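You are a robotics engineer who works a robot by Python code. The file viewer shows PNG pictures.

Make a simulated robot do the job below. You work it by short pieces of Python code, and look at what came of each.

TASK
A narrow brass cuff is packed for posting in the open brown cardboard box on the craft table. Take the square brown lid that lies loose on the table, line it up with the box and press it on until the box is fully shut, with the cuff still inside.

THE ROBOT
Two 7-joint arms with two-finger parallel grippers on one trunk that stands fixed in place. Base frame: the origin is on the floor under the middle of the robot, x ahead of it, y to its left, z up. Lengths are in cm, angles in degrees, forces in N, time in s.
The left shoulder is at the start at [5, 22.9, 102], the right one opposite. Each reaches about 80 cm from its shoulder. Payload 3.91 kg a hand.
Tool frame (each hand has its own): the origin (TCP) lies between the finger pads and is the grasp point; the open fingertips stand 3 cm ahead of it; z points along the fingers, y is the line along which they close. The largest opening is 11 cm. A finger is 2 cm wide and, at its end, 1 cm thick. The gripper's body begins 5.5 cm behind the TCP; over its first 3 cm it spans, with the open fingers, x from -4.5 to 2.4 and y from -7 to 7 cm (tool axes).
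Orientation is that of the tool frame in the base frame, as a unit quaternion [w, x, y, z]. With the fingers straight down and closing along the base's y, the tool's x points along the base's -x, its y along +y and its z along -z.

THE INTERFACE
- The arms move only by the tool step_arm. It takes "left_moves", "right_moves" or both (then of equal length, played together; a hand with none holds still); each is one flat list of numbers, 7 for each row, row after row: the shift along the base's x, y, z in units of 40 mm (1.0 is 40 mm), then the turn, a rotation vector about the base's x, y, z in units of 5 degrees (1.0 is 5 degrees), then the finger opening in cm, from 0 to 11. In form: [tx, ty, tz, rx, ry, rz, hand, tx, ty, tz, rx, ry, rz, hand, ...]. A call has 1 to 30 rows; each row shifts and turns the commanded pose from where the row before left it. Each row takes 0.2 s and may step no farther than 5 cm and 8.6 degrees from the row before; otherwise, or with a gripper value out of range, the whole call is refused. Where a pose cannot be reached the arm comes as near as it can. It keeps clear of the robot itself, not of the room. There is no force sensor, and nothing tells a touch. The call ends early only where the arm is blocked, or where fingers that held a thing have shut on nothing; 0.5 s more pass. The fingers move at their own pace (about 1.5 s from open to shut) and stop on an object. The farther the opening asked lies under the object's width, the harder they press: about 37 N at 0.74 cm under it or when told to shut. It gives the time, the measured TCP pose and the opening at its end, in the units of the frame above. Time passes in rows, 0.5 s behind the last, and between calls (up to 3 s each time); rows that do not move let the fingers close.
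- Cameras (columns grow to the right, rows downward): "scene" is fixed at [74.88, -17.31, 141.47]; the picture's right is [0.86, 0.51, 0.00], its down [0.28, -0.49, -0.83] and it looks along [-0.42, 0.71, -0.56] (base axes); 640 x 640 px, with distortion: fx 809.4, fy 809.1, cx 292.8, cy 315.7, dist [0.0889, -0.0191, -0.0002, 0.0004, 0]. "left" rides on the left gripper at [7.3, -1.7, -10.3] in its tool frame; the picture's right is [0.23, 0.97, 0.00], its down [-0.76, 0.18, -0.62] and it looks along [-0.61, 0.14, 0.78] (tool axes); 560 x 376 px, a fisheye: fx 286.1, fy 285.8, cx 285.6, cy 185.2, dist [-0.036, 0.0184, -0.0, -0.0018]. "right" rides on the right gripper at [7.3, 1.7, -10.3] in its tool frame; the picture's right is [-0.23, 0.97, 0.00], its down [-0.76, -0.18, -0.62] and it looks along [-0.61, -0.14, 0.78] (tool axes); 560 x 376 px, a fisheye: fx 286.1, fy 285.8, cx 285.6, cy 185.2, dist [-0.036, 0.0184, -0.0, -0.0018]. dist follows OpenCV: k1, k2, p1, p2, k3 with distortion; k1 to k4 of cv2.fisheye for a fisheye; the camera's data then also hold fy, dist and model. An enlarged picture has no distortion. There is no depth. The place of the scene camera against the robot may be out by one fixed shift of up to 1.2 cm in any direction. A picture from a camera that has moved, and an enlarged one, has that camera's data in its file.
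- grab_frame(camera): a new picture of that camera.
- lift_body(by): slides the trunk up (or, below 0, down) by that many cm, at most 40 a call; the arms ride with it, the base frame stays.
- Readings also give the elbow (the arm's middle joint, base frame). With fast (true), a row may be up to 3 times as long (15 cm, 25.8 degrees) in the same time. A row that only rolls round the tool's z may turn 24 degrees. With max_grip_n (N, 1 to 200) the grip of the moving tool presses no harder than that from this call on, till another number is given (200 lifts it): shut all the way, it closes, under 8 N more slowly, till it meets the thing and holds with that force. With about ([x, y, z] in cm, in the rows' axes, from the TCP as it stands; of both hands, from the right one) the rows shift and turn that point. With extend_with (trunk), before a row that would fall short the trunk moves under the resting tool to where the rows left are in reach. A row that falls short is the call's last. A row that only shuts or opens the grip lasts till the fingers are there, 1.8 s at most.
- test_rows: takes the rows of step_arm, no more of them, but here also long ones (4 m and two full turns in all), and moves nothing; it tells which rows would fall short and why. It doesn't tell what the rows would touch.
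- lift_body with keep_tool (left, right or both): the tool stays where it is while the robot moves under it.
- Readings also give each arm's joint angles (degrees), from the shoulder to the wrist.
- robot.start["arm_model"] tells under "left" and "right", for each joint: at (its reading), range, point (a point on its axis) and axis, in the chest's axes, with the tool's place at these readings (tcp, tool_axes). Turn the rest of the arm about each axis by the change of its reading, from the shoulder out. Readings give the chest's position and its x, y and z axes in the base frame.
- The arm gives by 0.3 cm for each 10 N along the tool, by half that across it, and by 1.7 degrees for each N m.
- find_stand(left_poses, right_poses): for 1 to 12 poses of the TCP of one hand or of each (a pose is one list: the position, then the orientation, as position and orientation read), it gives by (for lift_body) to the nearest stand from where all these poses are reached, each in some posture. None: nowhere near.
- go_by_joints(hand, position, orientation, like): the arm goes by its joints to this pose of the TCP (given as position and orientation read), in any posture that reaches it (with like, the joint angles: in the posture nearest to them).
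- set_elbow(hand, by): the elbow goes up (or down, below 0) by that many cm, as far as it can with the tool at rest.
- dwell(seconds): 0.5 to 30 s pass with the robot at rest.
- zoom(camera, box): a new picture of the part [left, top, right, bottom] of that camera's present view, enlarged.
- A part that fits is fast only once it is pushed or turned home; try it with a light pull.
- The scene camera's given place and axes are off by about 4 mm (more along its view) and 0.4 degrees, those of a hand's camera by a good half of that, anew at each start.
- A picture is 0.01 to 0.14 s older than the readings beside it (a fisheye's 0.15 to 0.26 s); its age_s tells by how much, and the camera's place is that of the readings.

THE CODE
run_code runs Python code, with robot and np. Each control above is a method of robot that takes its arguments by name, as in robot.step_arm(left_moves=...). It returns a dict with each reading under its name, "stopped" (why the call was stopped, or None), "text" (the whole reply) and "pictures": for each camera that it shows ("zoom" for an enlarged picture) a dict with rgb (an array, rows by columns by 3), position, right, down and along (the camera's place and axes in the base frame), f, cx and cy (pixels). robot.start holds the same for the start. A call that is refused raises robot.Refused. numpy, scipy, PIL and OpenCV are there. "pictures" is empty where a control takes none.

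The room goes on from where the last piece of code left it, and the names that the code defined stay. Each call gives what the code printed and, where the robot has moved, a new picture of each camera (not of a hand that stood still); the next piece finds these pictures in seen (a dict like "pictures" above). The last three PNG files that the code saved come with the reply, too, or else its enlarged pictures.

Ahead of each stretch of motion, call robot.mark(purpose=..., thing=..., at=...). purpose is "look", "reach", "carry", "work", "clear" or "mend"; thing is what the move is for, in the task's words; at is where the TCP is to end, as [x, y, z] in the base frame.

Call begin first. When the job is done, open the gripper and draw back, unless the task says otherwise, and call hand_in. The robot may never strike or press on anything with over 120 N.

Request:
begin()

```text
The code runs in /workdir/runs/start0.
clock: 0.0
left_position: [31.65, 47.54, 103.78]
left_orientation: [0.0, 0.0, 1.0, 0.0]
left_width: 11.01
left_joint angles: [17.4, 111.4, 3.8, 100.7, 115.2, -106.6, 11.8]
left_elbow: [3.54, 51.64, 113.49]
right_position: [41.11, 6.21, 105.14]
right_orientation: [0.0, 0.0, 1.0, 0.0]
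right_width: 11.03
right_joint angles: [105.7, -2.0, -67.4, 72.8, 99.7, -115.2, 80.1]
right_elbow: [34.7, -20.0, 110.85]
trunk travel left (down, up): [-24.0, 26.3]
chest position: [0.03, -0.04, 101.91]
chest axes: [[1.0, 0.0, 0.0], [0.0, 1.0, 0.0], [0.0, 0.0, 1.0]]
at 0 s; pictures: scene, right, left
```

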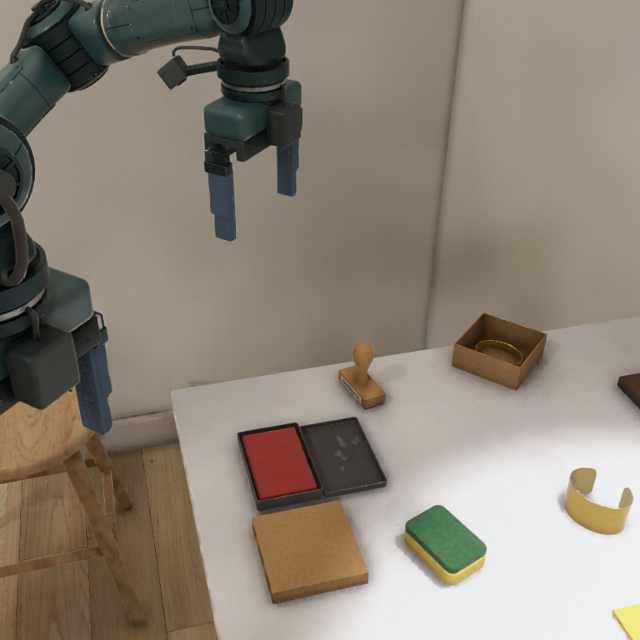

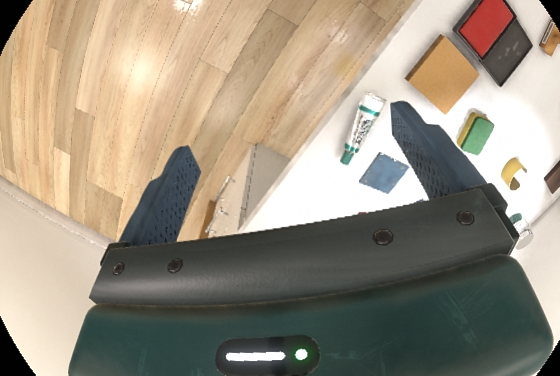

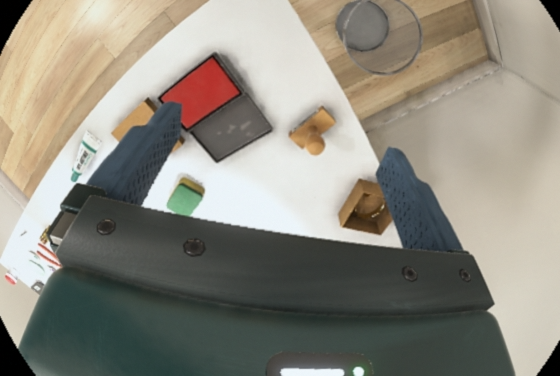

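```python
import cv2, json
from PIL import Image
S=robot.start
print(S.keys())
for k,p in S['pictures'].items():
    print(k,{a:(b if a!='rgb' else b.shape) for a,b in p.items()})
print(S['arm_model'])
zb=robot.zoom(camera='scene',box=[440,290,560,410])['pictures']['zoom']
zl=robot.zoom(camera='scene',box=[235,475,385,625])['pictures']['zoom']
print({a:(b if a!='rgb' else b.shape) for a,b in zb.items()})
```

```text
dict_keys(['stopped', 'text', 'clock', 'left_position', 'left_orientation', 'left_width', 'left_joint angles', 'left_elbow', 'right_position', 'right_orientation', 'right_width', 'right_joint angles', 'right_elbow', 'trunk travel left (down, up)', 'chest position', 'chest axes', 'pictures', 'arm_model'])
scene {'position': array([ 74.88, -17.31, 141.47]), 'right': array([0.8631, 0.5051, 0.    ]), 'down': array([ 0.2842, -0.4856, -0.8267]), 'along': array([-0.4176,  0.7135, -0.5626]), 'f': 809.4, 'cx': 292.8, 'cy': 315.7, 'fy': 809.1, 'dist': array([ 0.0889, -0.0191, -0.0002,  0.0004,  0.    ]), 'model': 'radial', 'age_s': 0.022, 'rgb': (640, 640, 3)}
right {'position': array([ 33.82,   7.8 , 115.31]), 'right': array([0.2275, 0.9738, 0.    ]), 'down': array([ 0.762 , -0.1781,  0.6225]), 'along': array([ 0.6062, -0.1417, -0.7826]), 'f': 286.1, 'cx': 285.6, 'cy': 185.2, 'fy': 285.8, 'dist': array([-0.036 ,  0.0184, -0.    , -0.0018]), 'model': 'fisheye', 'age_s': 0.166, 'rgb': (376, 560, 3)}
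left {'position': array([ 24.46,  46.12, 114.1 ]), 'right': array([-2.268e-01,  9.739e-01,  3.000e-04]), 'down': array([0.7616, 0.1771, 0.6234]), 'along': array([ 0.6072,  0.1417, -0.7819]), 'f': 286.1, 'cx': 285.6, 'cy': 185.2, 'fy': 285.8, 'dist': array([-0.036 ,  0.0184, -0.    , -0.0018]), 'model': 'fisheye', 'age_s': 0.243, 'rgb': (376, 560, 3)}
{'left': {'at': [17.44, 111.37, 3.75, 100.71, 115.2, -106.64, 11.82], 'range': [[-66.0, 170.0], [-23.0, 147.0], [-147.0, 147.0], [2.0, 144.0], [-164.0, 164.0], [-115.0, 115.0], [-172.0, 172.0]], 'point': [[5.0, 16.46, 0.0], [5.0, 22.9, 0.0], [3.98, 31.56, 3.23], [3.48, 51.72, 11.49], [12.62, 51.66, 15.05], [31.75, 47.65, 20.9], [31.75, 47.65, 15.4]], 'axis': [[0.0, -1.0, 0.0], [0.954, 0.0, 0.2997], [0.1092, -0.9313, -0.3476], [0.341, 0.3635, -0.8669], [-0.9377, 0.1966, -0.2864], [-0.2051, -0.9787, 0.0], [0.0, 0.0, 1.0]], 'slides': [False, False, False, False, False, False, False], 'tcp': [31.75, 47.65, 1.9], 'tool_axes': [[-1.0, 0.0004, 0.0], [0.0004, 1.0, 0.0], [0.0, 0.0, -1.0]]}, 'right': {'at': [105.71, -1.96, -67.43, 72.81, 99.65, -115.17, 80.09], 'range': [[-66.0, 170.0], [-23.0, 147.0], [-147.0, 147.0], [2.0, 144.0], [-164.0, 164.0], [-115.0, 115.0], [-172.0, 172.0]], 'point': [[5.0, -16.46, 0.0], [5.0, -22.9, 0.0], [13.95, -22.58, 2.52], [34.56, -20.0, 9.11], [37.97, -11.92, 13.5], [41.15, 6.28, 22.16], [41.15, 6.27, 16.66]], 'axis': [[0.0, -1.0, 0.0], [0.2708, 0.0, -0.9626], [0.9621, 0.0341, 0.2707], [-0.2375, -0.3836, 0.8924], [0.156, 0.8917, 0.4248], [0.985, -0.1723, 0.0001], [0.0, -0.0005, -1.0]], 'slides': [False, False, False, False, False, False, False], 'tcp': [41.15, 6.27, 3.16], 'tool_axes': [[-1.0, 0.0002, 0.0], [0.0002, 1.0, -0.0005], [0.0, -0.0005, -1.0]]}}
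{'position': array([ 74.88, -17.31, 141.47]), 'right': array([0.8631, 0.5051, 0.    ]), 'down': array([ 0.2842, -0.4856, -0.8267]), 'along': array([-0.4176,  0.7135, -0.5626]), 'f': 4332.0, 'cx': -780.3, 'cy': 136.9, 'age_s': 0.022, 'rgb': (640, 640, 3)}
at 0 s; pictures: 002_zoom.png, 003_zoom.png
```

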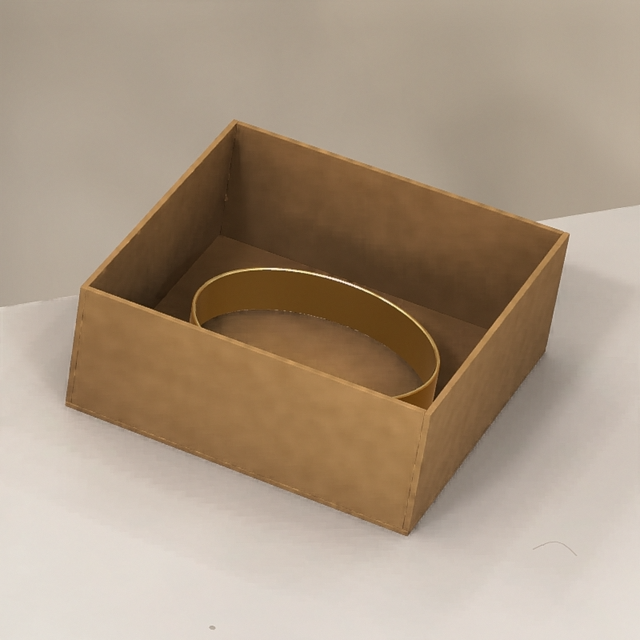

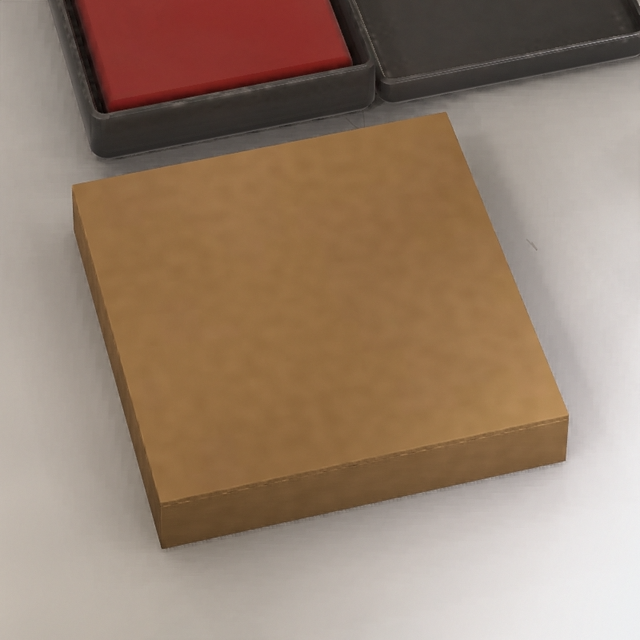

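```python
zlr=robot.zoom(camera='right',box=[395,25,490,120])['pictures']['zoom']
zbl=robot.zoom(camera='left',box=[325,165,405,245])['pictures']['zoom']
zll=robot.zoom(camera='left',box=[100,40,280,220])['pictures']['zoom']
for z in (zlr,zbl,zll): print({a:(b if a!='rgb' else b.shape) for a,b in z.items()})
```

```text
{'position': array([ 33.82,   7.8 , 115.31]), 'right': array([0.2275, 0.9738, 0.    ]), 'down': array([ 0.762 , -0.1781,  0.6225]), 'along': array([ 0.6062, -0.1417, -0.7826]), 'f': 887.7, 'cx': -367.0, 'cy': 752.8, 'age_s': 0.166, 'rgb': (560, 560, 3)}
{'position': array([ 24.46,  46.12, 114.1 ]), 'right': array([-2.268e-01,  9.739e-01,  3.000e-04]), 'down': array([0.7616, 0.1771, 0.6234]), 'along': array([ 0.6072,  0.1417, -0.7819]), 'f': 1776.6, 'cx': -247.4, 'cy': 144.8, 'age_s': 0.243, 'rgb': (560, 560, 3)}
{'position': array([ 24.46,  46.12, 114.1 ]), 'right': array([-2.268e-01,  9.739e-01,  3.000e-04]), 'down': array([0.7616, 0.1771, 0.6234]), 'along': array([ 0.6072,  0.1417, -0.7819]), 'f': 654.9, 'cx': 572.8, 'cy': 456.4, 'age_s': 0.243, 'rgb': (560, 560, 3)}
at 0 s; pictures: 004_zoom.png, 005_zoom.png, 006_zoom.png
```

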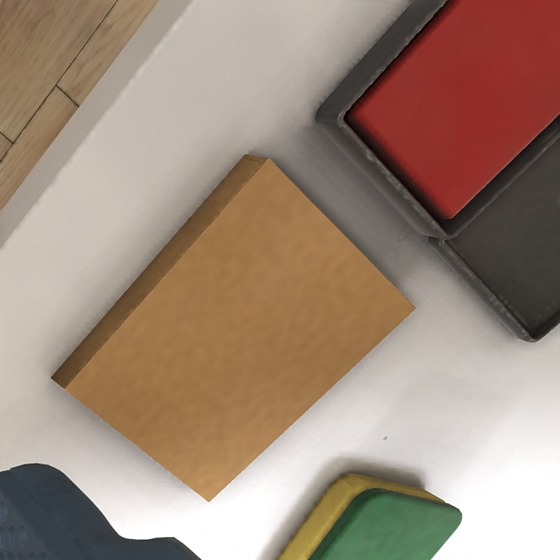

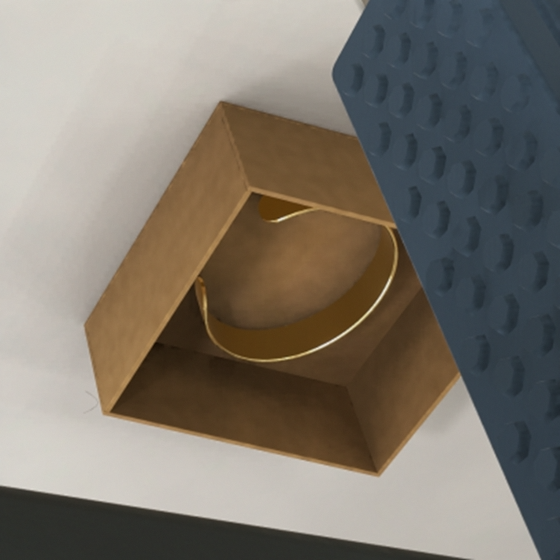

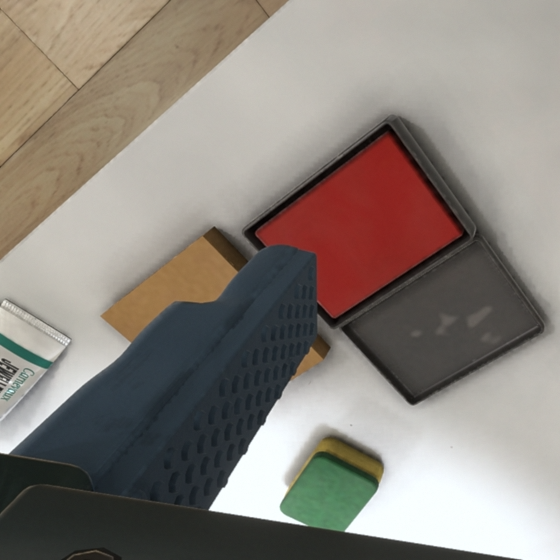

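```python
def ray(p,u,v):
    if p.get('model')=='fisheye':
        K=np.array([[p['f'],0,p['cx']],[0,p['fy'],p['cy']],[0,0,1]])
        x,y=cv2.fisheye.undistortPoints(np.array([[[u,v]]],float),K,np.array(p['dist'],float))[0,0]
    elif p.get('model')=='radial':
        K=np.array([[p['f'],0,p['cx']],[0,p['fy'],p['cy']],[0,0,1]])
        x,y=cv2.undistortPoints(np.array([[[u,v]]],float),K,np.array(p['dist'],float))[0,0]
    else:
        x=(u-p['cx'])/p['f'];y=(v-p['cy'])/p['f']
    d=x*np.array(p['right'])+y*np.array(p['down'])+np.array(p['along'])
    return np.array(p['position'],float),d/np.linalg.norm(d)
def tri(*obs):
    A=np.zeros((3,3));b=np.zeros(3);R=[]
    for p,u,v in obs:
        o,d=ray(p,u,v);M=np.eye(3)-np.outer(d,d);A+=M;b+=M@o;R.append((o,M))
    X=np.linalg.solve(A,b)
    return X,[round(float(np.linalg.norm(M@(X-o))),2) for o,M in R]
def atz(p,u,v,z):
    o,d=ray(p,u,v);return o+d*(z-o[2])/d[2]
def proj(p,X):
    X=np.atleast_2d(X)-np.array(p['position'])
    x=X@p['right'];y=X@p['down'];z=X@p['along']
    return np.stack([p['f']*x/z+p['cx'],p['f']*y/z+p['cy']],1)
np.set_printoptions(precision=2,suppress=True)
L={'A':((72,185),(270,159)),'B':((446,112),(415,308)),'C':((568,416),(209,501)),'D':((161,502),(66,389)),"A'":((74,229),(248,154)),"D'":((163,548),(51,377))}
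LP={}
for k,(a,b) in L.items():
    LP[k],e=tri((zl,*a),(zlr,*b));print(k,LP[k],e)
for a,b in ('AB','BC','CD','DA'):
    d=LP[b]-LP[a];print(a,b,np.linalg.norm(d),np.degrees(np.arctan2(d[1],d[0])))
B={'P':((81,287),(248,188)),'S':((428,412),(104,414)),'R':((569,233),(379,476)),"P'":((66,405),(222,101)),"S'":((408,535),(85,325))}
BP={}
for k,(a,b) in B.items():
    BP[k],e=tri((zb,*a),(zbl,*b));print(k,BP[k],e)
for a,b in ('PS','SR'):
    d=BP[b]-BP[a];print(a,b,np.linalg.norm(d),np.degrees(np.arctan2(d[1],d[0])))
print(tri((zlr,270,159),(zll,203,236)),tri((zlr,66,389),(zll,101,316)),tri((zlr,248,154),(zll,215,226)))
```

```text
A [42.2  29.73 77.21] [0.39, 0.39]
B [48.84 36.52 76.97] [0.41, 0.41]
C [55.44 29.79 77.06] [0.38, 0.38]
D [48.8  23.05 77.34] [0.37, 0.37]
A' [42.18 29.77 75.63] [0.38, 0.38]
D' [48.79 23.06 75.69] [0.4, 0.4]
A B 9.499573156518624 45.60613172422821
B C 9.426129311395977 -45.546403560702956
C D 9.470555964921417 -134.59199397230879
D A 9.39337784075646 134.63455247592455
P [50.12 65.3  79.69] [0.45, 0.45]
S [58.84 64.62 79.74] [0.47, 0.47]
R [59.65 73.51 79.6 ] [0.46, 0.46]
P' [50.1  65.4  76.04] [0.47, 0.47]
S' [58.91 64.65 76.09] [0.48, 0.48]
P S 8.746180248112083 -4.46004825327138
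S R 8.921314532959224 84.83179885176395
(array([41.98, 28.98, 77.77]), [0.02, 0.02]) (array([48.46, 22.47, 77.87]), [0.03, 0.03]) (array([41.95, 29.01, 76.26]), [0.01, 0.01])
at 0 s; pictures: none, as the robot has not moved
```

```python
from scipy.spatial.transform import Rotation as Rot
from scipy.optimize import least_squares
def q2R(q): return Rot.from_quat([q[1],q[2],q[3],q[0]]).as_matrix()
def R2q(R):
    x,y,z,w=Rot.from_matrix(R).as_quat();return [float(w),float(x),float(y),float(z)]
R0=q2R([0,0,1,0])
def Rz(a): return Rot.from_euler('z',a,degrees=True).as_matrix()
def Ry(a): return Rot.from_euler('y',a,degrees=True).as_matrix()
def ori(az,tilt,flip=False):
    R=Rz(az)@Ry(-tilt)@R0
    return R@Rz(180) if flip else R
AM=S['arm_model']['left']
def fk(q,chest_z=101.91):
    R=np.eye(3);t=np.zeros(3);pts=[]
    for i in range(7):
        ax=np.array(AM['axis'][i]);ax=ax/np.linalg.norm(ax);p=np.array(AM['point'][i])
        pts.append(R@p+t+[0,0,chest_z])
        Ri=Rot.from_rotvec(ax*np.radians(q[i]-AM['at'][i])).as_matrix()
        t=t+R@(p-Ri@p);R=R@Ri
    return R@np.array(AM['tcp'])+t+[0,0,chest_z],R@np.array(AM['tool_axes']).T,pts
boxc=np.array([54.6,68.8,79.3]);lidc=np.array([48.6,29.1,77.1])
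for az in (-4.5,85.5):
  for flip in (False,True):
    for tilt in (0,20,30,35,40,45,50):
        R=ori(az,tilt,flip);p=boxc-R[:,2]*2.2
        r=robot.find_stand(left_poses=[list(map(float,p))+R2q(R),list(map(float,p+[0,0,4]))+R2q(R)])
        print(az,flip,tilt,r['text'][:160].replace('\n',' | '))
zh=robot.zoom(camera='scene',box=[130,20,360,250])['pictures']['zoom']
zi=robot.zoom(camera='scene',box=[220,330,500,610])['pictures']['zoom']
zh2=robot.zoom(camera='scene',box=[0,240,200,440])['pictures']['zoom']
```

```text
-4.5 False 0 by: None
-4.5 False 20 by: None
-4.5 False 30 by: None
-4.5 False 35 by: None
-4.5 False 40 by: None
-4.5 False 45 by: None
-4.5 False 50 by: -10.0
-4.5 True 0 by: None
-4.5 True 20 by: None
-4.5 True 30 by: None
-4.5 True 35 by: None
-4.5 True 40 by: None
-4.5 True 45 by: None
-4.5 True 50 by: -10.0
85.5 False 0 by: None
85.5 False 20 by: None
85.5 False 30 by: None
85.5 False 35 by: None
85.5 False 40 by: None
85.5 False 45 by: 0.0
85.5 False 50 by: 0.0
85.5 True 0 by: None
85.5 True 20 by: None
85.5 True 30 by: None
85.5 True 35 by: None
85.5 True 40 by: None
85.5 True 45 by: 0.0
85.5 True 50 by: 0.0
at 0 s; pictures: scene, 035_zoom.png, 036_zoom.png, 037_zoom.png
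```

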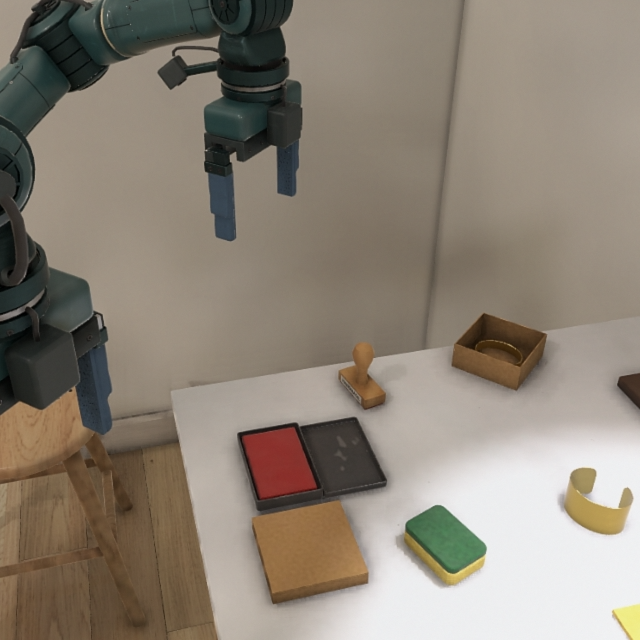

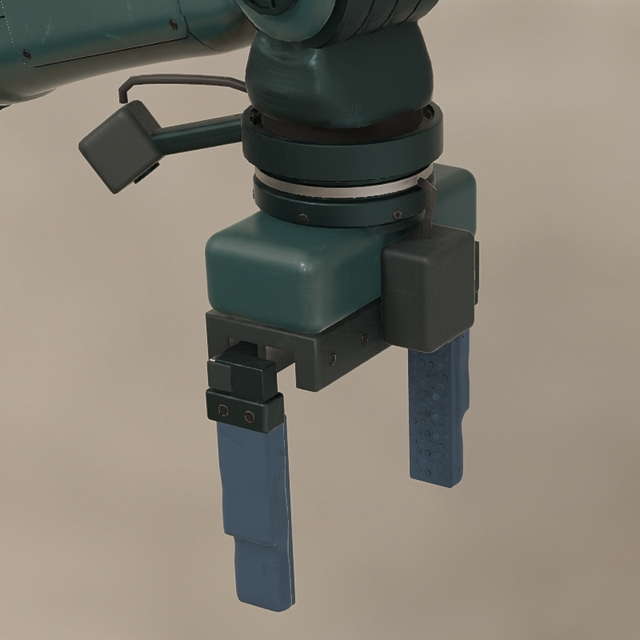

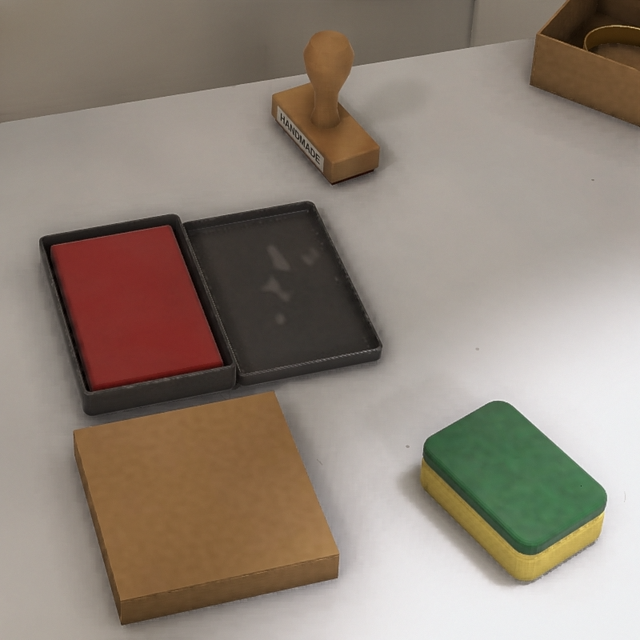

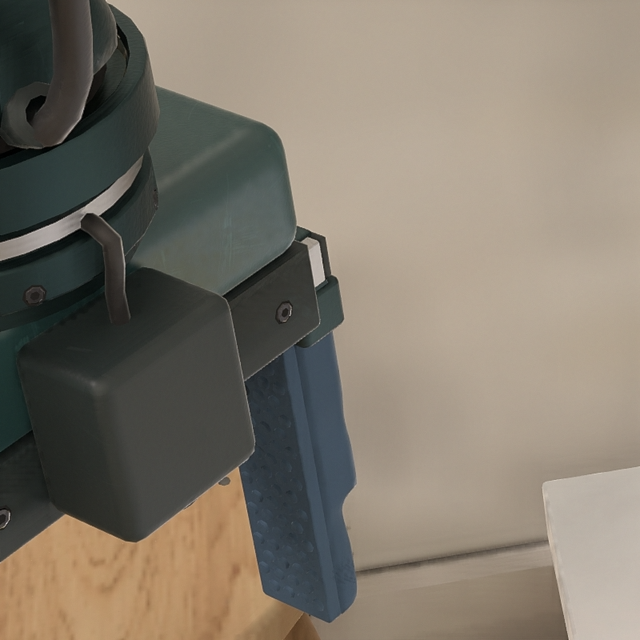

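```python
def sq(c,yaw,w,z,w2=None):
    w2=w if w2 is None else w2
    return np.array([np.array([c[0],c[1],z])+Rz(yaw)@np.array([sx*w/2,sy*w2/2,0]) for sx,sy in ((-1,-1),(1,-1),(1,1),(-1,1))])
def adj(p,d):
    Rr=Rot.from_rotvec(np.radians(d[3:6])).as_matrix();q=dict(p)
    q['position']=np.array(p['position'])+d[:3]
    for k in('right','down','along'):q[k]=Rr@np.array(p[k])
    return q
# lid yaw 45: corners 0=D,1=C,2=B,3=A ; box: 0=P,1=S,2=R,3=Q
def res(x):
    zt,lx,ly,la,lw,lh,bx,by,ba,bw,bh=x[:11];ds,dr,dl=x[11:17],x[17:23],x[23:29]
    LT=sq((lx,ly),la,lw,zt+lh);LB=sq((lx,ly),la,lw,zt);BT=sq((bx,by),ba,bw,zt+bh);BB=sq((bx,by),ba,bw,zt)
    r=[]
    def add(p,d,X,uv,s=1.0): r.extend(((proj(adj(p,d),np.array(X))-np.array(uv))/s).ravel())
    add(zl,ds,[LT[0],LT[1],LT[2],LT[3],LB[0],LB[1],LB[3]],[(161,502),(568,416),(446,112),(72,185),(163,548),(565,461),(74,229)])
    add(zlr,dr,[LT[0],LT[1],LT[2],LT[3],LB[0],LB[3]],[(66,389),(209,501),(415,308),(270,159),(51,377),(248,154)])
    add(zll,dl,[LT[3],LT[0],LB[3]],[(203,236),(101,316),(215,226)])
    add(zb,ds,[BT[0],BT[1],BT[2],BT[3],BB[0],BB[1],BB[2]],[(81,287),(428,412),(569,233),(235,120),(66,405),(408,535),(546,355)])
    add(zbl,dl,[BT[0],BT[1],BT[2],BB[0],BB[1]],[(248,188),(104,414),(379,476),(222,101),(85,325)])
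    r.extend(ds[:3]/0.7);r.extend(ds[3:]/0.3)
    for d in(dr,dl): r.extend(d[:3]/0.17);r.extend(d[3:]/0.2)
    return np.array(r)
x0=np.r_[76,48.6,29.2,45,9.4,1.6,54.7,68.8,-4.5,8.9,3.6,np.zeros(18)]
sol=least_squares(res,x0);X0=sol.x
cov=np.linalg.inv(sol.jac.T@sol.jac)
print(X0[:11],np.sqrt(np.diag(cov))[:11]);print(X0[11:].reshape(3,6));print(np.abs(sol.fun).max(),np.std(sol.fun))
ds,dr,dl=X0[11:17],X0[17:23],X0[23:29];zt=X0[0]
zia=adj(zi,ds)
u=Rz(X0[3])
for n,uv in dict(pad1=(90,416),pad2=(235,389),pad3=(378,361),sponge=(421,480),stamp=(333,187),stamp2=(376,171)).items():
    P=atz(zia,*uv,zt);print(n,P,u.T@(P-[X0[1],X0[2],zt]))
print('padtop',tri((zia,85,394),(adj(zlr,dr),337,121)))
print('stamp top',tri((zia,329,35),(adj(S['pictures']['left'],dl),316,146)))
# fingertips seen by scene
tp=np.array(S['left_position'])
print(proj(adj(zh,ds),[tp+[1,-6.5,-3],tp+[-1,-6.5,-3],tp+[1,-5.5,-3],tp+[1,5.5,-3],tp+[-1,5.5,-3]]))
```

```text
[76.27 48.58 29.08 44.88  9.23  1.54 54.25 68.84 -4.59  8.7   3.58] [0.29 0.18 0.15 0.15 0.06 0.03 0.22 0.31 0.16 0.06 0.03]
[[-0.18 -0.21 -1.1   0.22  0.36  0.28]
 [-0.03 -0.04  0.15  0.1  -0.12 -0.1 ]
 [ 0.04  0.05 -0.08 -0.   -0.05  0.05]]
2.512258625707318 0.8094361403661805
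pad1 [41.44 31.34 76.27] [-3.46  6.65  0.  ]
pad2 [46.34 36.14 76.27] [3.39 6.58 0.  ]
pad3 [51.29 41.1  76.27] [10.4   6.61  0.  ]
sponge [55.97 35.57 76.27] [ 9.82 -0.61  0.  ]
stamp [43.89 51.27 76.27] [12.33 19.04  0.  ]
stamp2 [45.28 53.59 76.27] [14.96 19.7   0.  ]
padtop (array([41.4 , 31.05, 77.93]), [0.01, 0.01])
stamp top (array([41.61, 54.21, 83.31]), [0.24, 0.24])
[[280.66 622.05]
 [235.32 608.68]
 [296.11 610.57]
 [449.95 496.27]
 [407.3  485.33]]
at 0 s; pictures: none, as the robot has not moved
```

```python
lo=np.array([r[0] for r in AM['range']]);hi=np.array([r[1] for r in AM['range']])
def ik(p,R,q0,cz,w=0.002):
    def f(q):
        pp,RR,_=fk(q,cz)
        return np.r_[pp-p,Rot.from_matrix(RR@R.T).as_rotvec()*30,w*(q-q0)]
    s=least_squares(f,np.clip(q0,lo+.1,hi-.1),bounds=(lo,hi))
    return s.x,np.linalg.norm(s.fun[:6])
q0=np.array(S['left_joint angles'])
boxc=np.array([54.25,68.84,78.7]);lidc=np.array([48.58,29.08,76.55])
def tcp_for(c,az,tilt,flip,back=0.0):
    # c: place of the finger's lowest corner
    R=ori(az,tilt,flip);up=R[:,0] if R[2,0]>0 else -R[:,0]
    return c-Rz(az)[:,0]*back-R[:,2]*3+up*1.0,R
for cz in (101.9,95):
  for (a1,a2) in ((-45,-4.6),(135,85.4),(45,85.4)):
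    for tilt in (45,50,55):
        p1,R1=tcp_for(lidc,a1,tilt,True);p2,R2=tcp_for(boxc,a2,tilt,True)
        for j7 in (-130,130):
            qq=q0.copy();qq[6]=j7
            qa,ea=ik(p1,R1,qq,cz)
            qb=qa.copy()
            for s in np.linspace(0,1,6)[1:]:
                qb,eb=ik(p1+(p2-p1)*s,ori(a1+(a2-a1)*s,tilt,True),qb,cz)
            wr=fk(qb,cz)[2]
            print(cz,a1,a2,tilt,j7,np.round(qa),round(ea,2),np.round(qb),round(eb,2),round(np.linalg.norm(wr[5]-wr[1]),1))
zf1=robot.zoom(camera='left',box=[120,80,220,180])['pictures']['zoom']
zf2=robot.zoom(camera='left',box=[350,125,450,225])['pictures']['zoom']
```

```text
101.9 -45 -4.6 45 -130 [ -41.  136.   -2.  110.   56.   18. -135.] 0.0 [-66. 122.  -1.  41.  29.  44. -83.] 0.24 58.5
101.9 -45 -4.6 45 130 [ 13.  62. -12. 110.  82. -60. 156.] 0.0 [ 46.  62. -10.  39.  80. -65. 131.] 0.0 58.8
101.9 -45 -4.6 50 -130 [ -42.  129.   -0.  110.   56.   18. -141.] 0.0 [-66. 120.  -2.  43.  40.  43. -92.] 0.05 58.2
101.9 -45 -4.6 50 130 [  8.  62.  -9. 110.  86. -53. 152.] 0.0 [ 38.  62.  -6.  43.  86. -61. 129.] 0.0 58.3
101.9 -45 -4.6 55 -130 [ -44.  122.    2.  110.   56.   19. -145.] 0.0 [ -66.  119.   -2.   45.   48.   43. -100.] 0.03 57.9
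101.9 -45 -4.6 55 130 [  2.  62.  -6. 110.  90. -48. 146.] 0.0 [ 32.  63.  -2.  45.  92. -57. 126.] 0.0 57.9
101.9 135 85.4 45 -130 [-66. 147.  44.  86. 110. -98.  -6.] 8.38 [-66. 143.   0.  53. 106. -46. -84.] 1.3 56.3
101.9 135 85.4 45 130 [  92.   22. -115.   59.   96. -115.  -11.] 0.0 [  98.   52. -128.   46.   68.  -66.  -88.] 0.0 57.7
101.9 135 85.4 50 -130 [ -66.  147.   44.   87.  109. -101.   -6.] 9.98 [-66. 143.   0.  56.  97. -47. -75.] 1.38 55.6
101.9 135 85.4 50 130 [  94.   17. -124.   54.  102. -115.  -14.] 0.01 [ 102.   50. -140.   50.   69.  -63.  -80.] 0.0 57.1
101.9 135 85.4 55 -130 [ -66.  147.   44.   87.  109. -104.   -6.] 11.56 [-66. 144.   0.  60.  89. -48. -66.] 1.65 54.9
101.9 135 85.4 55 130 [  94.   11. -135.   47.  109. -115.  -19.] 0.01 [ 103.   47. -147.   52.   67.  -63.  -73.] 0.0 56.6
101.9 45 85.4 45 -130 [-61. 147.  36. 119.  56. -75. -42.] 0.0 [-66. 143.   0.  53. 106. -46. -83.] 1.3 56.3
101.9 45 85.4 45 130 [-49. 134.  -8. 132. 164.  58. 172.] 19.2 [-66. 111.  12.  58. 164.   5. 172.] 24.11 55.3
101.9 45 85.4 50 -130 [-65. 147.  38. 120.  50. -82. -40.] 0.0 [-66. 143.   0.  56.  97. -47. -75.] 1.38 55.6
101.9 45 85.4 50 130 [-54. 134.  -5. 133. 164.  66. 172.] 18.88 [-66. 111.  12.  64. 164.  16. 172.] 23.9 53.9
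101.9 45 85.4 55 -130 [-66. 147.  37. 121.  46. -86. -37.] 1.02 [-66. 144.   0.  60.  89. -48. -66.] 1.65 54.9
101.9 45 85.4 55 130 [-66. 111.  17. 137. 164.  80. 141.] 17.38 [ 49.  38.  -8.  52. 161.  80.  67.] 0.0 56.6
95 -45 -4.6 45 -130 [ -29.  121.    7.  122.   90.   -9. -172.] 4.67 [ -25.  102.    9.   80.   90.  -27. -172.] 10.42 49.3
95 -45 -4.6 45 130 [-33. 111.  17. 113. 125. -26. 146.] 0.0 [-59. 111.  31.  42. 157. -48. 122.] 0.0 58.4
95 -45 -4.6 50 -130 [ -28.  137.   -9.  113.   51.   23. -127.] 0.0 [-54. 128. -23.  46.  51.  50. -90.] 0.0 57.7
95 -45 -4.6 50 130 [ 15.  67.  -8. 113.  90. -59. 158.] 0.0 [ 46.  65.  -7.  46.  82. -67. 135.] 0.0 57.7
95 -45 -4.6 55 -130 [ -28.  130.   -8.  114.   51.   23. -132.] 0.0 [-52. 125. -20.  49.  53.  47. -97.] 0.0 57.1
95 -45 -4.6 55 130 [  8.  68.  -3. 114.  94. -52. 154.] 0.0 [ 38.  66.  -3.  49.  88. -62. 133.] 0.0 57.1
95 135 85.4 45 -130 [ -66.  147.   53.   82.  109. -109.   -7.] 6.15 [-66. 131.  32.  49.  82. -66. -91.] 0.0 57.3
95 135 85.4 45 130 [ 105.   21. -126.   62.  108. -115.  -13.] 0.01 [ 112.   51. -140.   49.   76.  -68.  -92.] 0.0 57.3
95 135 85.4 50 -130 [ -66.  147.   52.   83.  108. -112.   -7.] 7.68 [-66. 131.  32.  53.  74. -66. -85.] 0.0 56.5
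95 135 85.4 50 130 [ 106.   15. -136.   58.  114. -115.  -17.] 0.01 [ 114.   49. -147.   53.   74.  -67.  -85.] 0.0 56.5
95 135 85.4 55 -130 [ -66.  147.   51.   84.  108. -115.   -7.] 9.19 [-65. 133.  27.  56.  71. -66. -78.] 0.0 55.8
95 135 85.4 55 130 [ 106.    8. -146.   53.  121. -115.  -22.] 0.01 [ 113.   49. -147.   56.   67.  -68.  -79.] 0.0 55.8
95 45 85.4 45 -130 [-48. 147.  35. 121.  66. -74. -49.] 0.0 [-65. 132.  29.  49.  84. -64. -91.] 0.0 57.3
95 45 85.4 45 130 [-29. 140. -20. 138. 164.  48. 172.] 20.38 [-46. 117.  -7.  58. 164.  -6. 172.] 25.21 55.3
95 45 85.4 50 -130 [-52. 147.  37. 123.  60. -80. -45.] 0.0 [-65. 132.  30.  53.  76. -65. -85.] 0.0 56.5
95 45 85.4 50 130 [-33. 140. -18. 139. 164.  57. 172.] 20.02 [-40. 116. -13.  68. 164.   8. 172.] 25.05 52.8
95 45 85.4 55 -130 [-56. 147.  39. 124.  55. -87. -43.] 0.0 [-66. 131.  31.  56.  68. -67. -79.] 0.0 55.8
95 45 85.4 55 130 [-37. 140. -15. 140. 164.  66. 172.] 19.68 [-40. 115. -14.  73. 164.  19. 172.] 24.82 51.5
at 0 s; pictures: 039_zoom.png, 040_zoom.png
```

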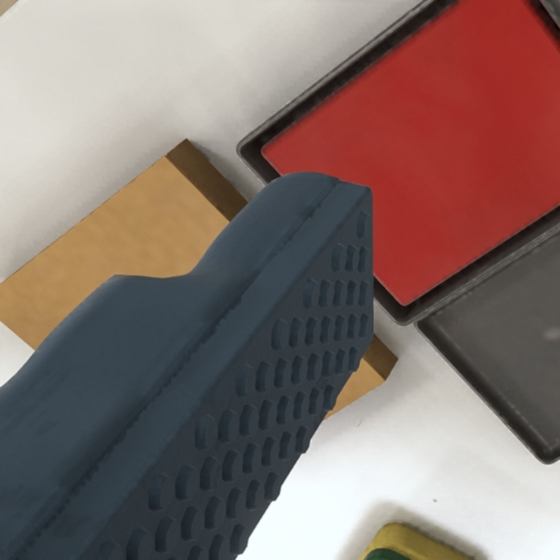

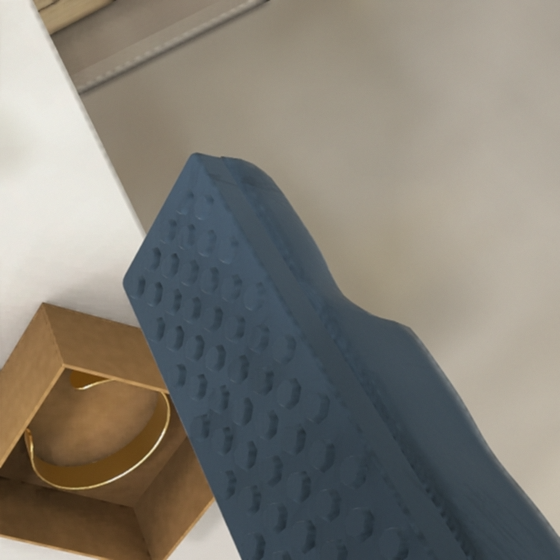

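```python
Rs=q2R(S['left_orientation']);ps=np.array(S['left_position'])
for z,uv,y in ((zf1,(372,187),-5.5),(zf1,(373,335),-5.5),(zf2,(193,152),5.5),(zf2,(123,283),5.5)):
    o,d=ray(z,*uv);o=Rs.T@(o-ps);d=Rs.T@d;print(o,o+d*(y-o[1])/d[1])
from scipy.interpolate import CubicSpline
def rows_from(poses,p0,Rr0,g):
    out=[];p=np.array(p0,float);R=Rr0
    for i,(pn,Rn) in enumerate(poses):
        gi=g[i] if hasattr(g,'__len__') else g
        out+=list((pn-p)/4)+list(np.degrees(Rot.from_matrix(Rn@R.T).as_rotvec())/5)+[gi]
        p,R=np.array(pn,float),Rn
    return [float(v) for v in out]
def ease(n,a=0.3):
    t=np.linspace(0,1,n+1)[1:];v=1/(1-a)
    return np.where(t<a,v*t*t/(2*a),np.where(t>1-a,1-v*(1-t)**2/(2*a),v*(t-a/2)))
def line(p0,Ra,p1,Rb,n):
    rv=Rot.from_matrix(Rb@Ra.T).as_rotvec()
    return [(p0+(p1-p0)*s,Rot.from_rotvec(rv*s).as_matrix()@Ra) for s in ease(n)]
def chk(rows):
    a=np.array(rows).reshape(-1,7);print('rows',len(a),'max step',np.linalg.norm(a[:,:3],axis=1).max()*4,np.linalg.norm(a[:,3:6],axis=1).max()*5)
TILT=50
pg,Rg=tcp_for(np.array([48.58,29.08,76.55]),-45.1,TILT,True)
pb,Rb=tcp_for(np.array([54.25,68.84,78.7]),-4.6,TILT,True)
print(pg,pb)
P=line(ps,Rs,pg+[0,0,4.5],Rg,8)+[(pg,Rg),(pg+[0,0,8],Rg),(pb+[0,0,5],Rb),(pb,Rb)]
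print(robot.test_rows(left_moves=rows_from(P,ps,Rs,11))['text'])
print(robot.find_stand(left_poses=[list(map(float,p))+R2q(R) for p,R in P[-5:]])['text'])
sa=adj(S['pictures']['scene'],ds)
print('table corner',atz(sa,171,391,zt),atz(sa,218,638,zt),atz(sa,638,316,zt))
```

```text
[  7.19  -1.42 -10.32] [ 0.83 -5.5   3.19]
[  7.19  -1.42 -10.32] [-1.12 -5.5   3.17]
[  7.19  -1.42 -10.32] [1.34 5.5  2.03]
[  7.19  -1.42 -10.32] [-0.5   5.5   2.02]
[47.41 30.25 79.24] [52.6  68.97 81.39]
left hand would fall short: row 12 (row 12: joint 1, 5 at its end (1 is at the shoulder); short by 3.5 cm and 0.0 degrees; another posture of the arm reaches the last pose; with extend_with the robot looks for a place from which the rows are in reach)
by: -10.0
table corner [21.33 42.39 76.27] [46.21 17.17 76.27] [67.46 88.79 76.27]
at 0 s; pictures: scene
```

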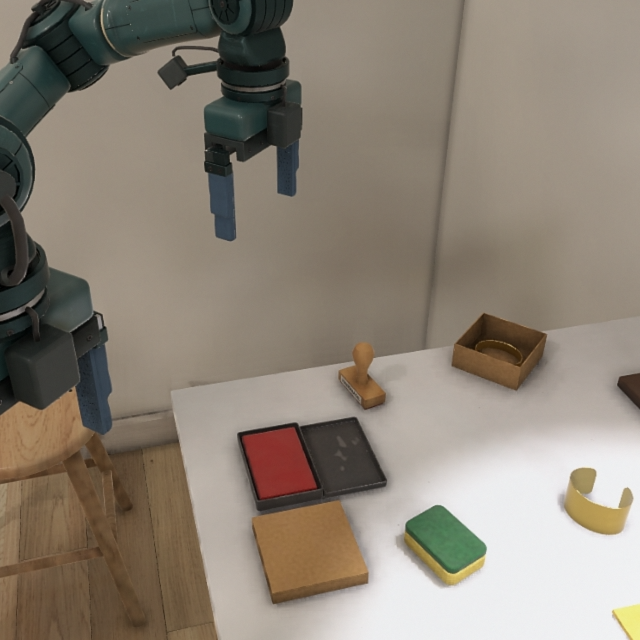

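```python
for dz in (8,10,12,14):
    o=np.array([0,0,dz])
    P=line(ps,Rs,pg+[0,0,4.5]+o,Rg,8)+[(pg+o,Rg),(pg+[0,0,8]+o,Rg),(pb+[0,0,5]+o,Rb),(pb+o,Rb),(pb+o+[0.7,0.7,-1.5],Rb)]
    print(dz,robot.test_rows(left_moves=rows_from(P,ps,Rs,11))['text'])
```

```text
8 every row is in reach
10 every row is in reach
12 every row is in reach
14 every row is in reach
at 0 s; pictures: scene
```

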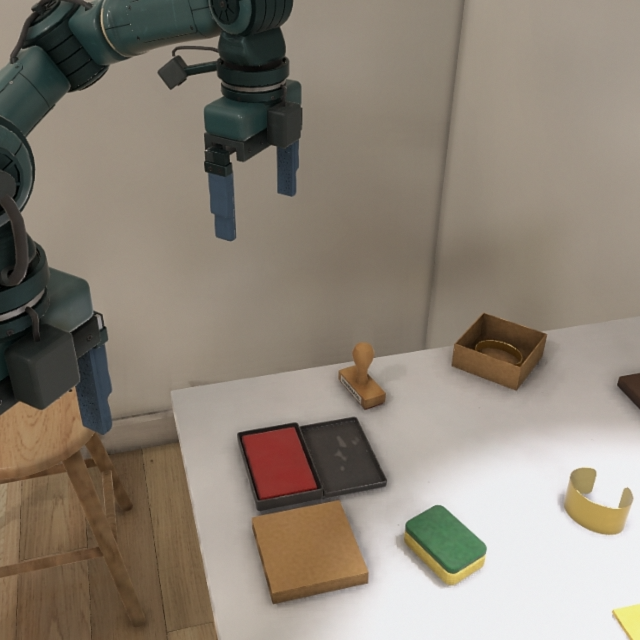

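```python
robot.mark(purpose='reach',thing='square brown lid',at=[float(v) for v in pg])
r=robot.lift_body(by=-10);print(r['text'])
r1=r
```

```text
clock: 1.7
left_position: [31.75, 47.67, 93.86]
left_orientation: [0.0, 0.0, 1.0, 0.0]
left_width: 11.01
left_joint angles: [17.4, 111.6, 3.8, 100.6, 115.3, -106.6, 11.8]
left_elbow: [3.49, 51.52, 103.72]
right_position: [41.16, 6.2, 95.08]
right_orientation: [0.0, 0.0, 1.0, 0.0]
right_width: 11.03
right_joint angles: [105.8, -2.0, -67.4, 72.7, 99.7, -115.2, 80.1]
right_elbow: [34.37, -20.0, 100.99]
trunk travel left (down, up): [-14.0, 36.3]
chest position: [0.06, -0.06, 92.03]
chest axes: [[1.0, 0.0, 0.0], [0.0, 1.0, 0.0], [0.0, 0.0, 1.0]]
at 2 s; pictures: scene, right, left
```

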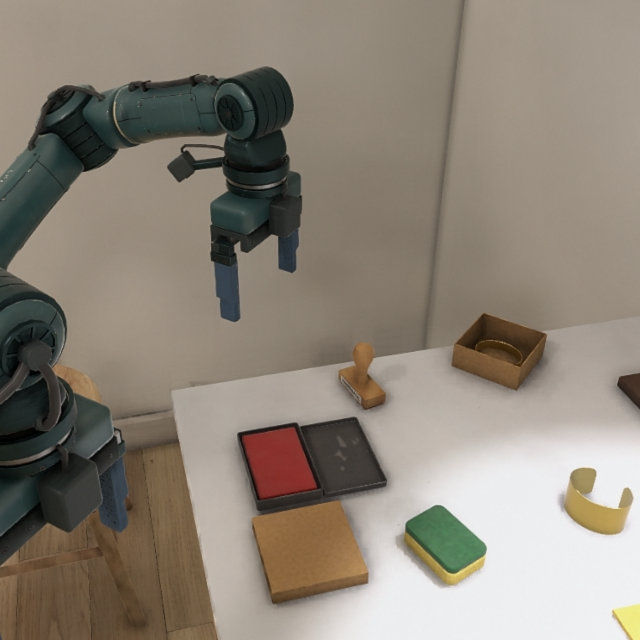

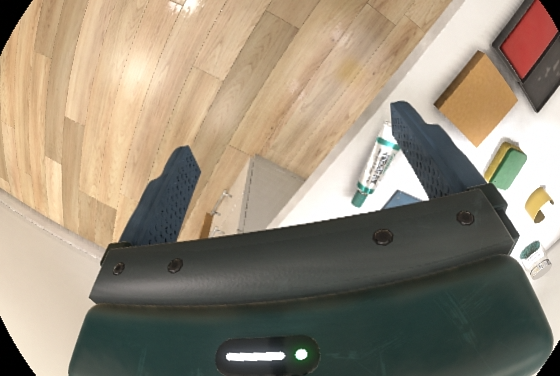

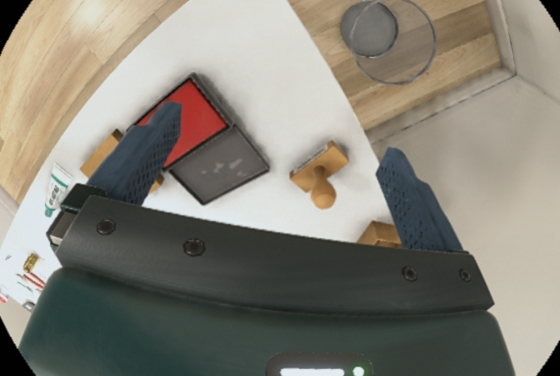

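```python
zlr2=robot.zoom(camera='right',box=[420,40,530,150])['pictures']['zoom']
pc=np.array([31.75,47.63,93.88]);Rc=R0.copy()
P=line(pc,Rc,pg+[0,0,4.5],Rg,24)
body=np.array([[1,6.5,3],[-1,6.5,3],[1,-6.5,3],[-1,-6.5,3],[-4.5,7,-5.5],[-4.5,-7,-5.5],[9,-1.7,-9]])
print('lowest',min((p+body@R.T)[:,2].min() for p,R in P),'to stamp',min(np.linalg.norm(p+body@R.T-[41.6,54.2,83.3],axis=1).min() for p,R in P))
rows=rows_from(P,pc,Rc,11);chk(rows)
t=robot.test_rows(left_moves=rows)['text'];print(t)
if t.startswith('every'):
    robot.mark(purpose='reach',thing='square brown lid',at=[float(v) for v in pg])
    r2=robot.step_arm(left_moves=rows);print(r2['text']);pc,Rc=P[-1]
    print(pc,R2q(Rc))
```

```text
lowest 81.05 to stamp 10.66014565562653
rows 24 max step 1.5175535298099145 8.293081164231817
every row is in reach
clock: 6.8
left_position: [47.28, 30.33, 83.82]
left_orientation: [0.161, 0.837, -0.348, 0.391]
left_width: 11.01
left_joint angles: [-13.5, 114.2, 6.1, 113.5, 141.8, -29.1, 137.1]
left_elbow: [9.85, 51.0, 103.99]
right_position: [41.15, 6.24, 95.15]
right_orientation: [0.0, 0.0, 1.0, 0.0]
right_width: 11.03
right_joint angles: [105.8, -2.0, -67.4, 72.6, 99.7, -115.3, 80.0]
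right_elbow: [34.66, -20.04, 100.6]
left joints allow a turn about the tool's z of: [330.0, -50.0]
trunk travel left (down, up): [-14.0, 36.3]
chest position: [0.11, 0.06, 91.87]
chest axes: [[1.0, 0.0, 0.0], [0.0, 1.0, 0.0], [0.0, 0.0, 1.0]]
[47.41 30.25 83.74] [0.16206967583188736, 0.8370162304321603, -0.3475595414262231, 0.3903070782505454]
at 7 s; pictures: scene, left, 051_zoom.png
```

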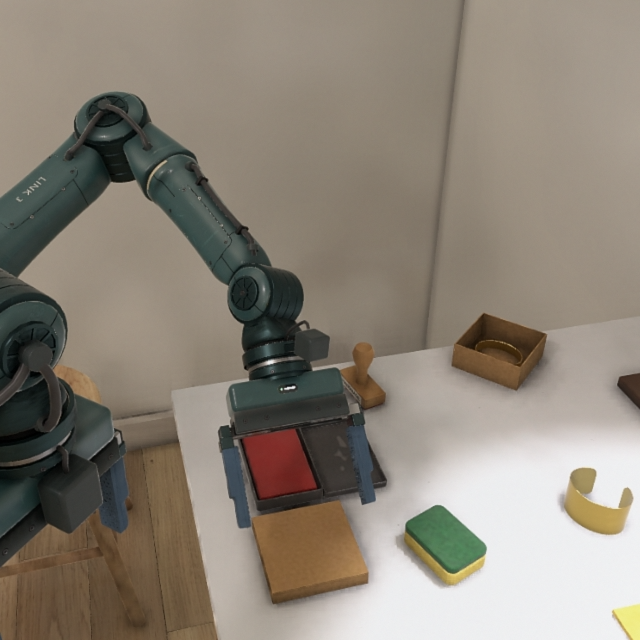

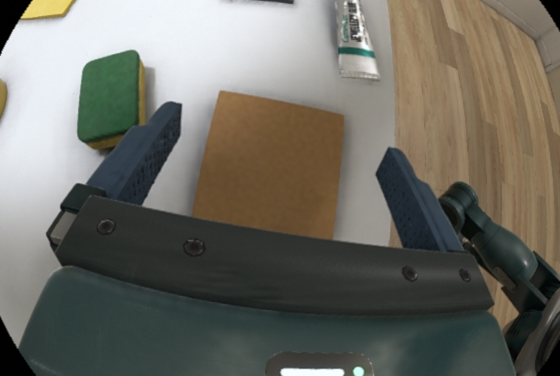

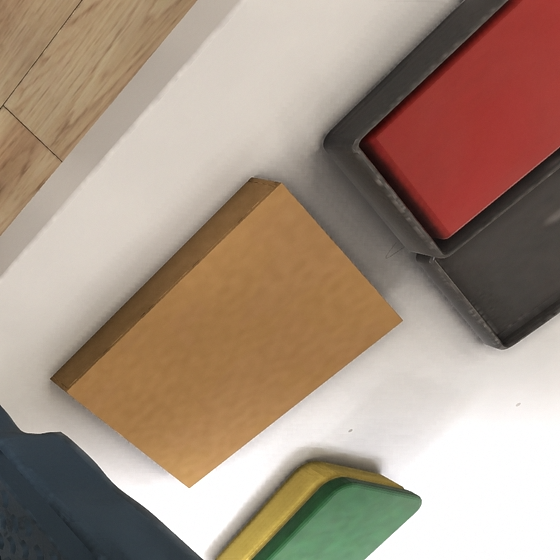

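```python
h1=robot.zoom(camera='left',box=[180,70,360,250])['pictures']['zoom']
s1=robot.zoom(camera='scene',box=[205,420,395,610])['pictures']['zoom']
g1=robot.zoom(camera='right',box=[400,0,560,160])['pictures']['zoom']
print({a:b for a,b in h1.items() if a!='rgb'})
print(r2['left_position'],r2['left_orientation'])
```

```text
{'position': array([46.31, 33.97, 96.11]), 'right': array([-0.59, -0.79,  0.17]), 'down': array([-0.81,  0.56, -0.19]), 'along': array([ 0.05, -0.25, -0.97]), 'f': 799.8, 'cx': 332.1, 'cy': 363.7, 'age_s': 0.227}
[47.28, 30.33, 83.82] [0.161, 0.837, -0.348, 0.391]
at 7 s; pictures: 055_zoom.png, 056_zoom.png, 057_zoom.png
```

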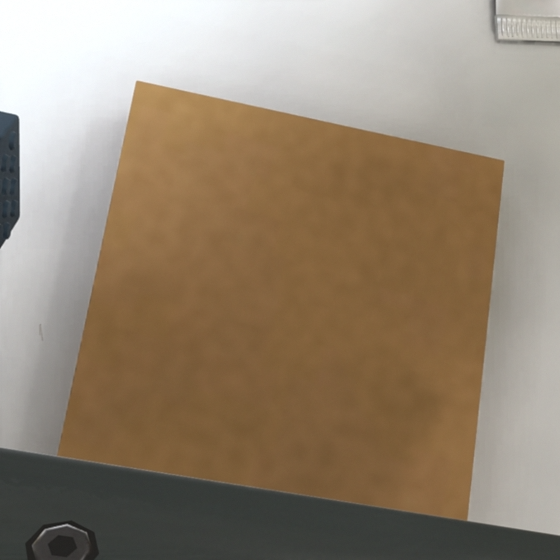

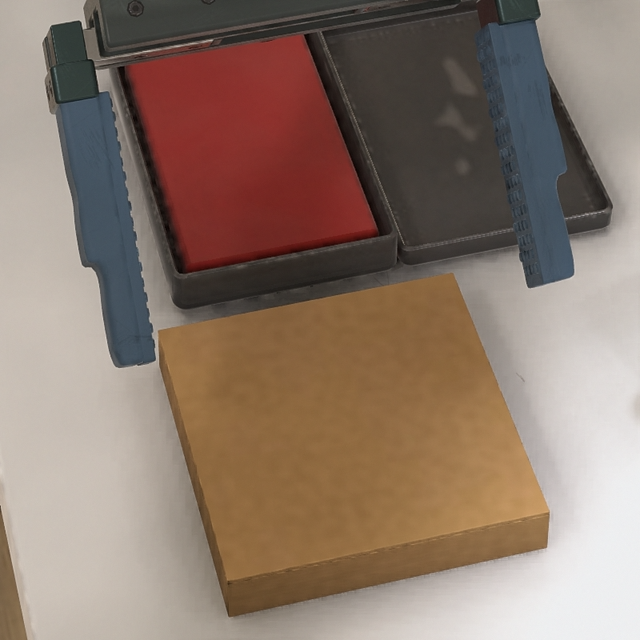

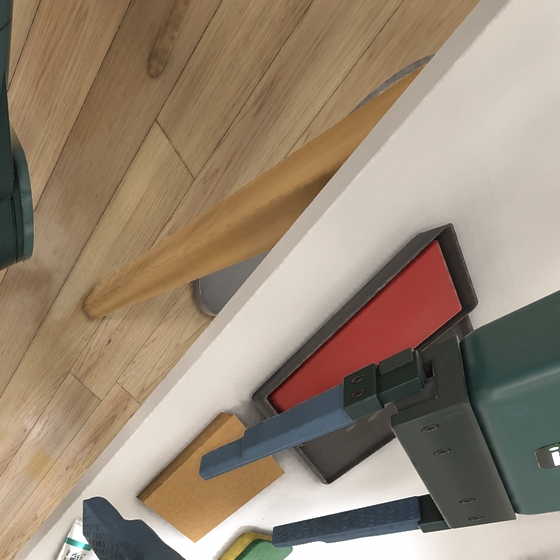

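```python
g2=robot.zoom(camera='right',box=[440,60,550,170])['pictures']['zoom']
p2=np.array(r2['left_position']);R2=q2R(r2['left_orientation'])
print('cam in tool',R2.T@(h1['position']-p2),R2.T@h1['right'],R2.T@h1['along'])
for uv in ((136,80.5),(504,160),(58,456),(467,520)):
    P_=atz(h1,*uv,77.81);print(P_,Rz(-45.1).T@(P_-p2))
print(sq(X0[1:3],X0[3],X0[4],77.81))
```

```text
cam in tool [  7.32  -1.92 -10.39] [ 0.23  0.97 -0.  ] [-0.61  0.14  0.78]
[55.61 29.08 77.81] [ 6.77  5.02 -6.01]
[48.98 22.36 77.81] [ 6.85 -4.42 -6.01]
[49.07 35.5  77.81] [-2.4   4.92 -6.01]
[42.42 28.87 77.81] [-2.39 -4.47 -6.01]
[[48.57 22.55 77.81]
 [55.11 29.06 77.81]
 [48.59 35.6  77.81]
 [42.06 29.09 77.81]]
at 7 s; pictures: 058_zoom.png
```

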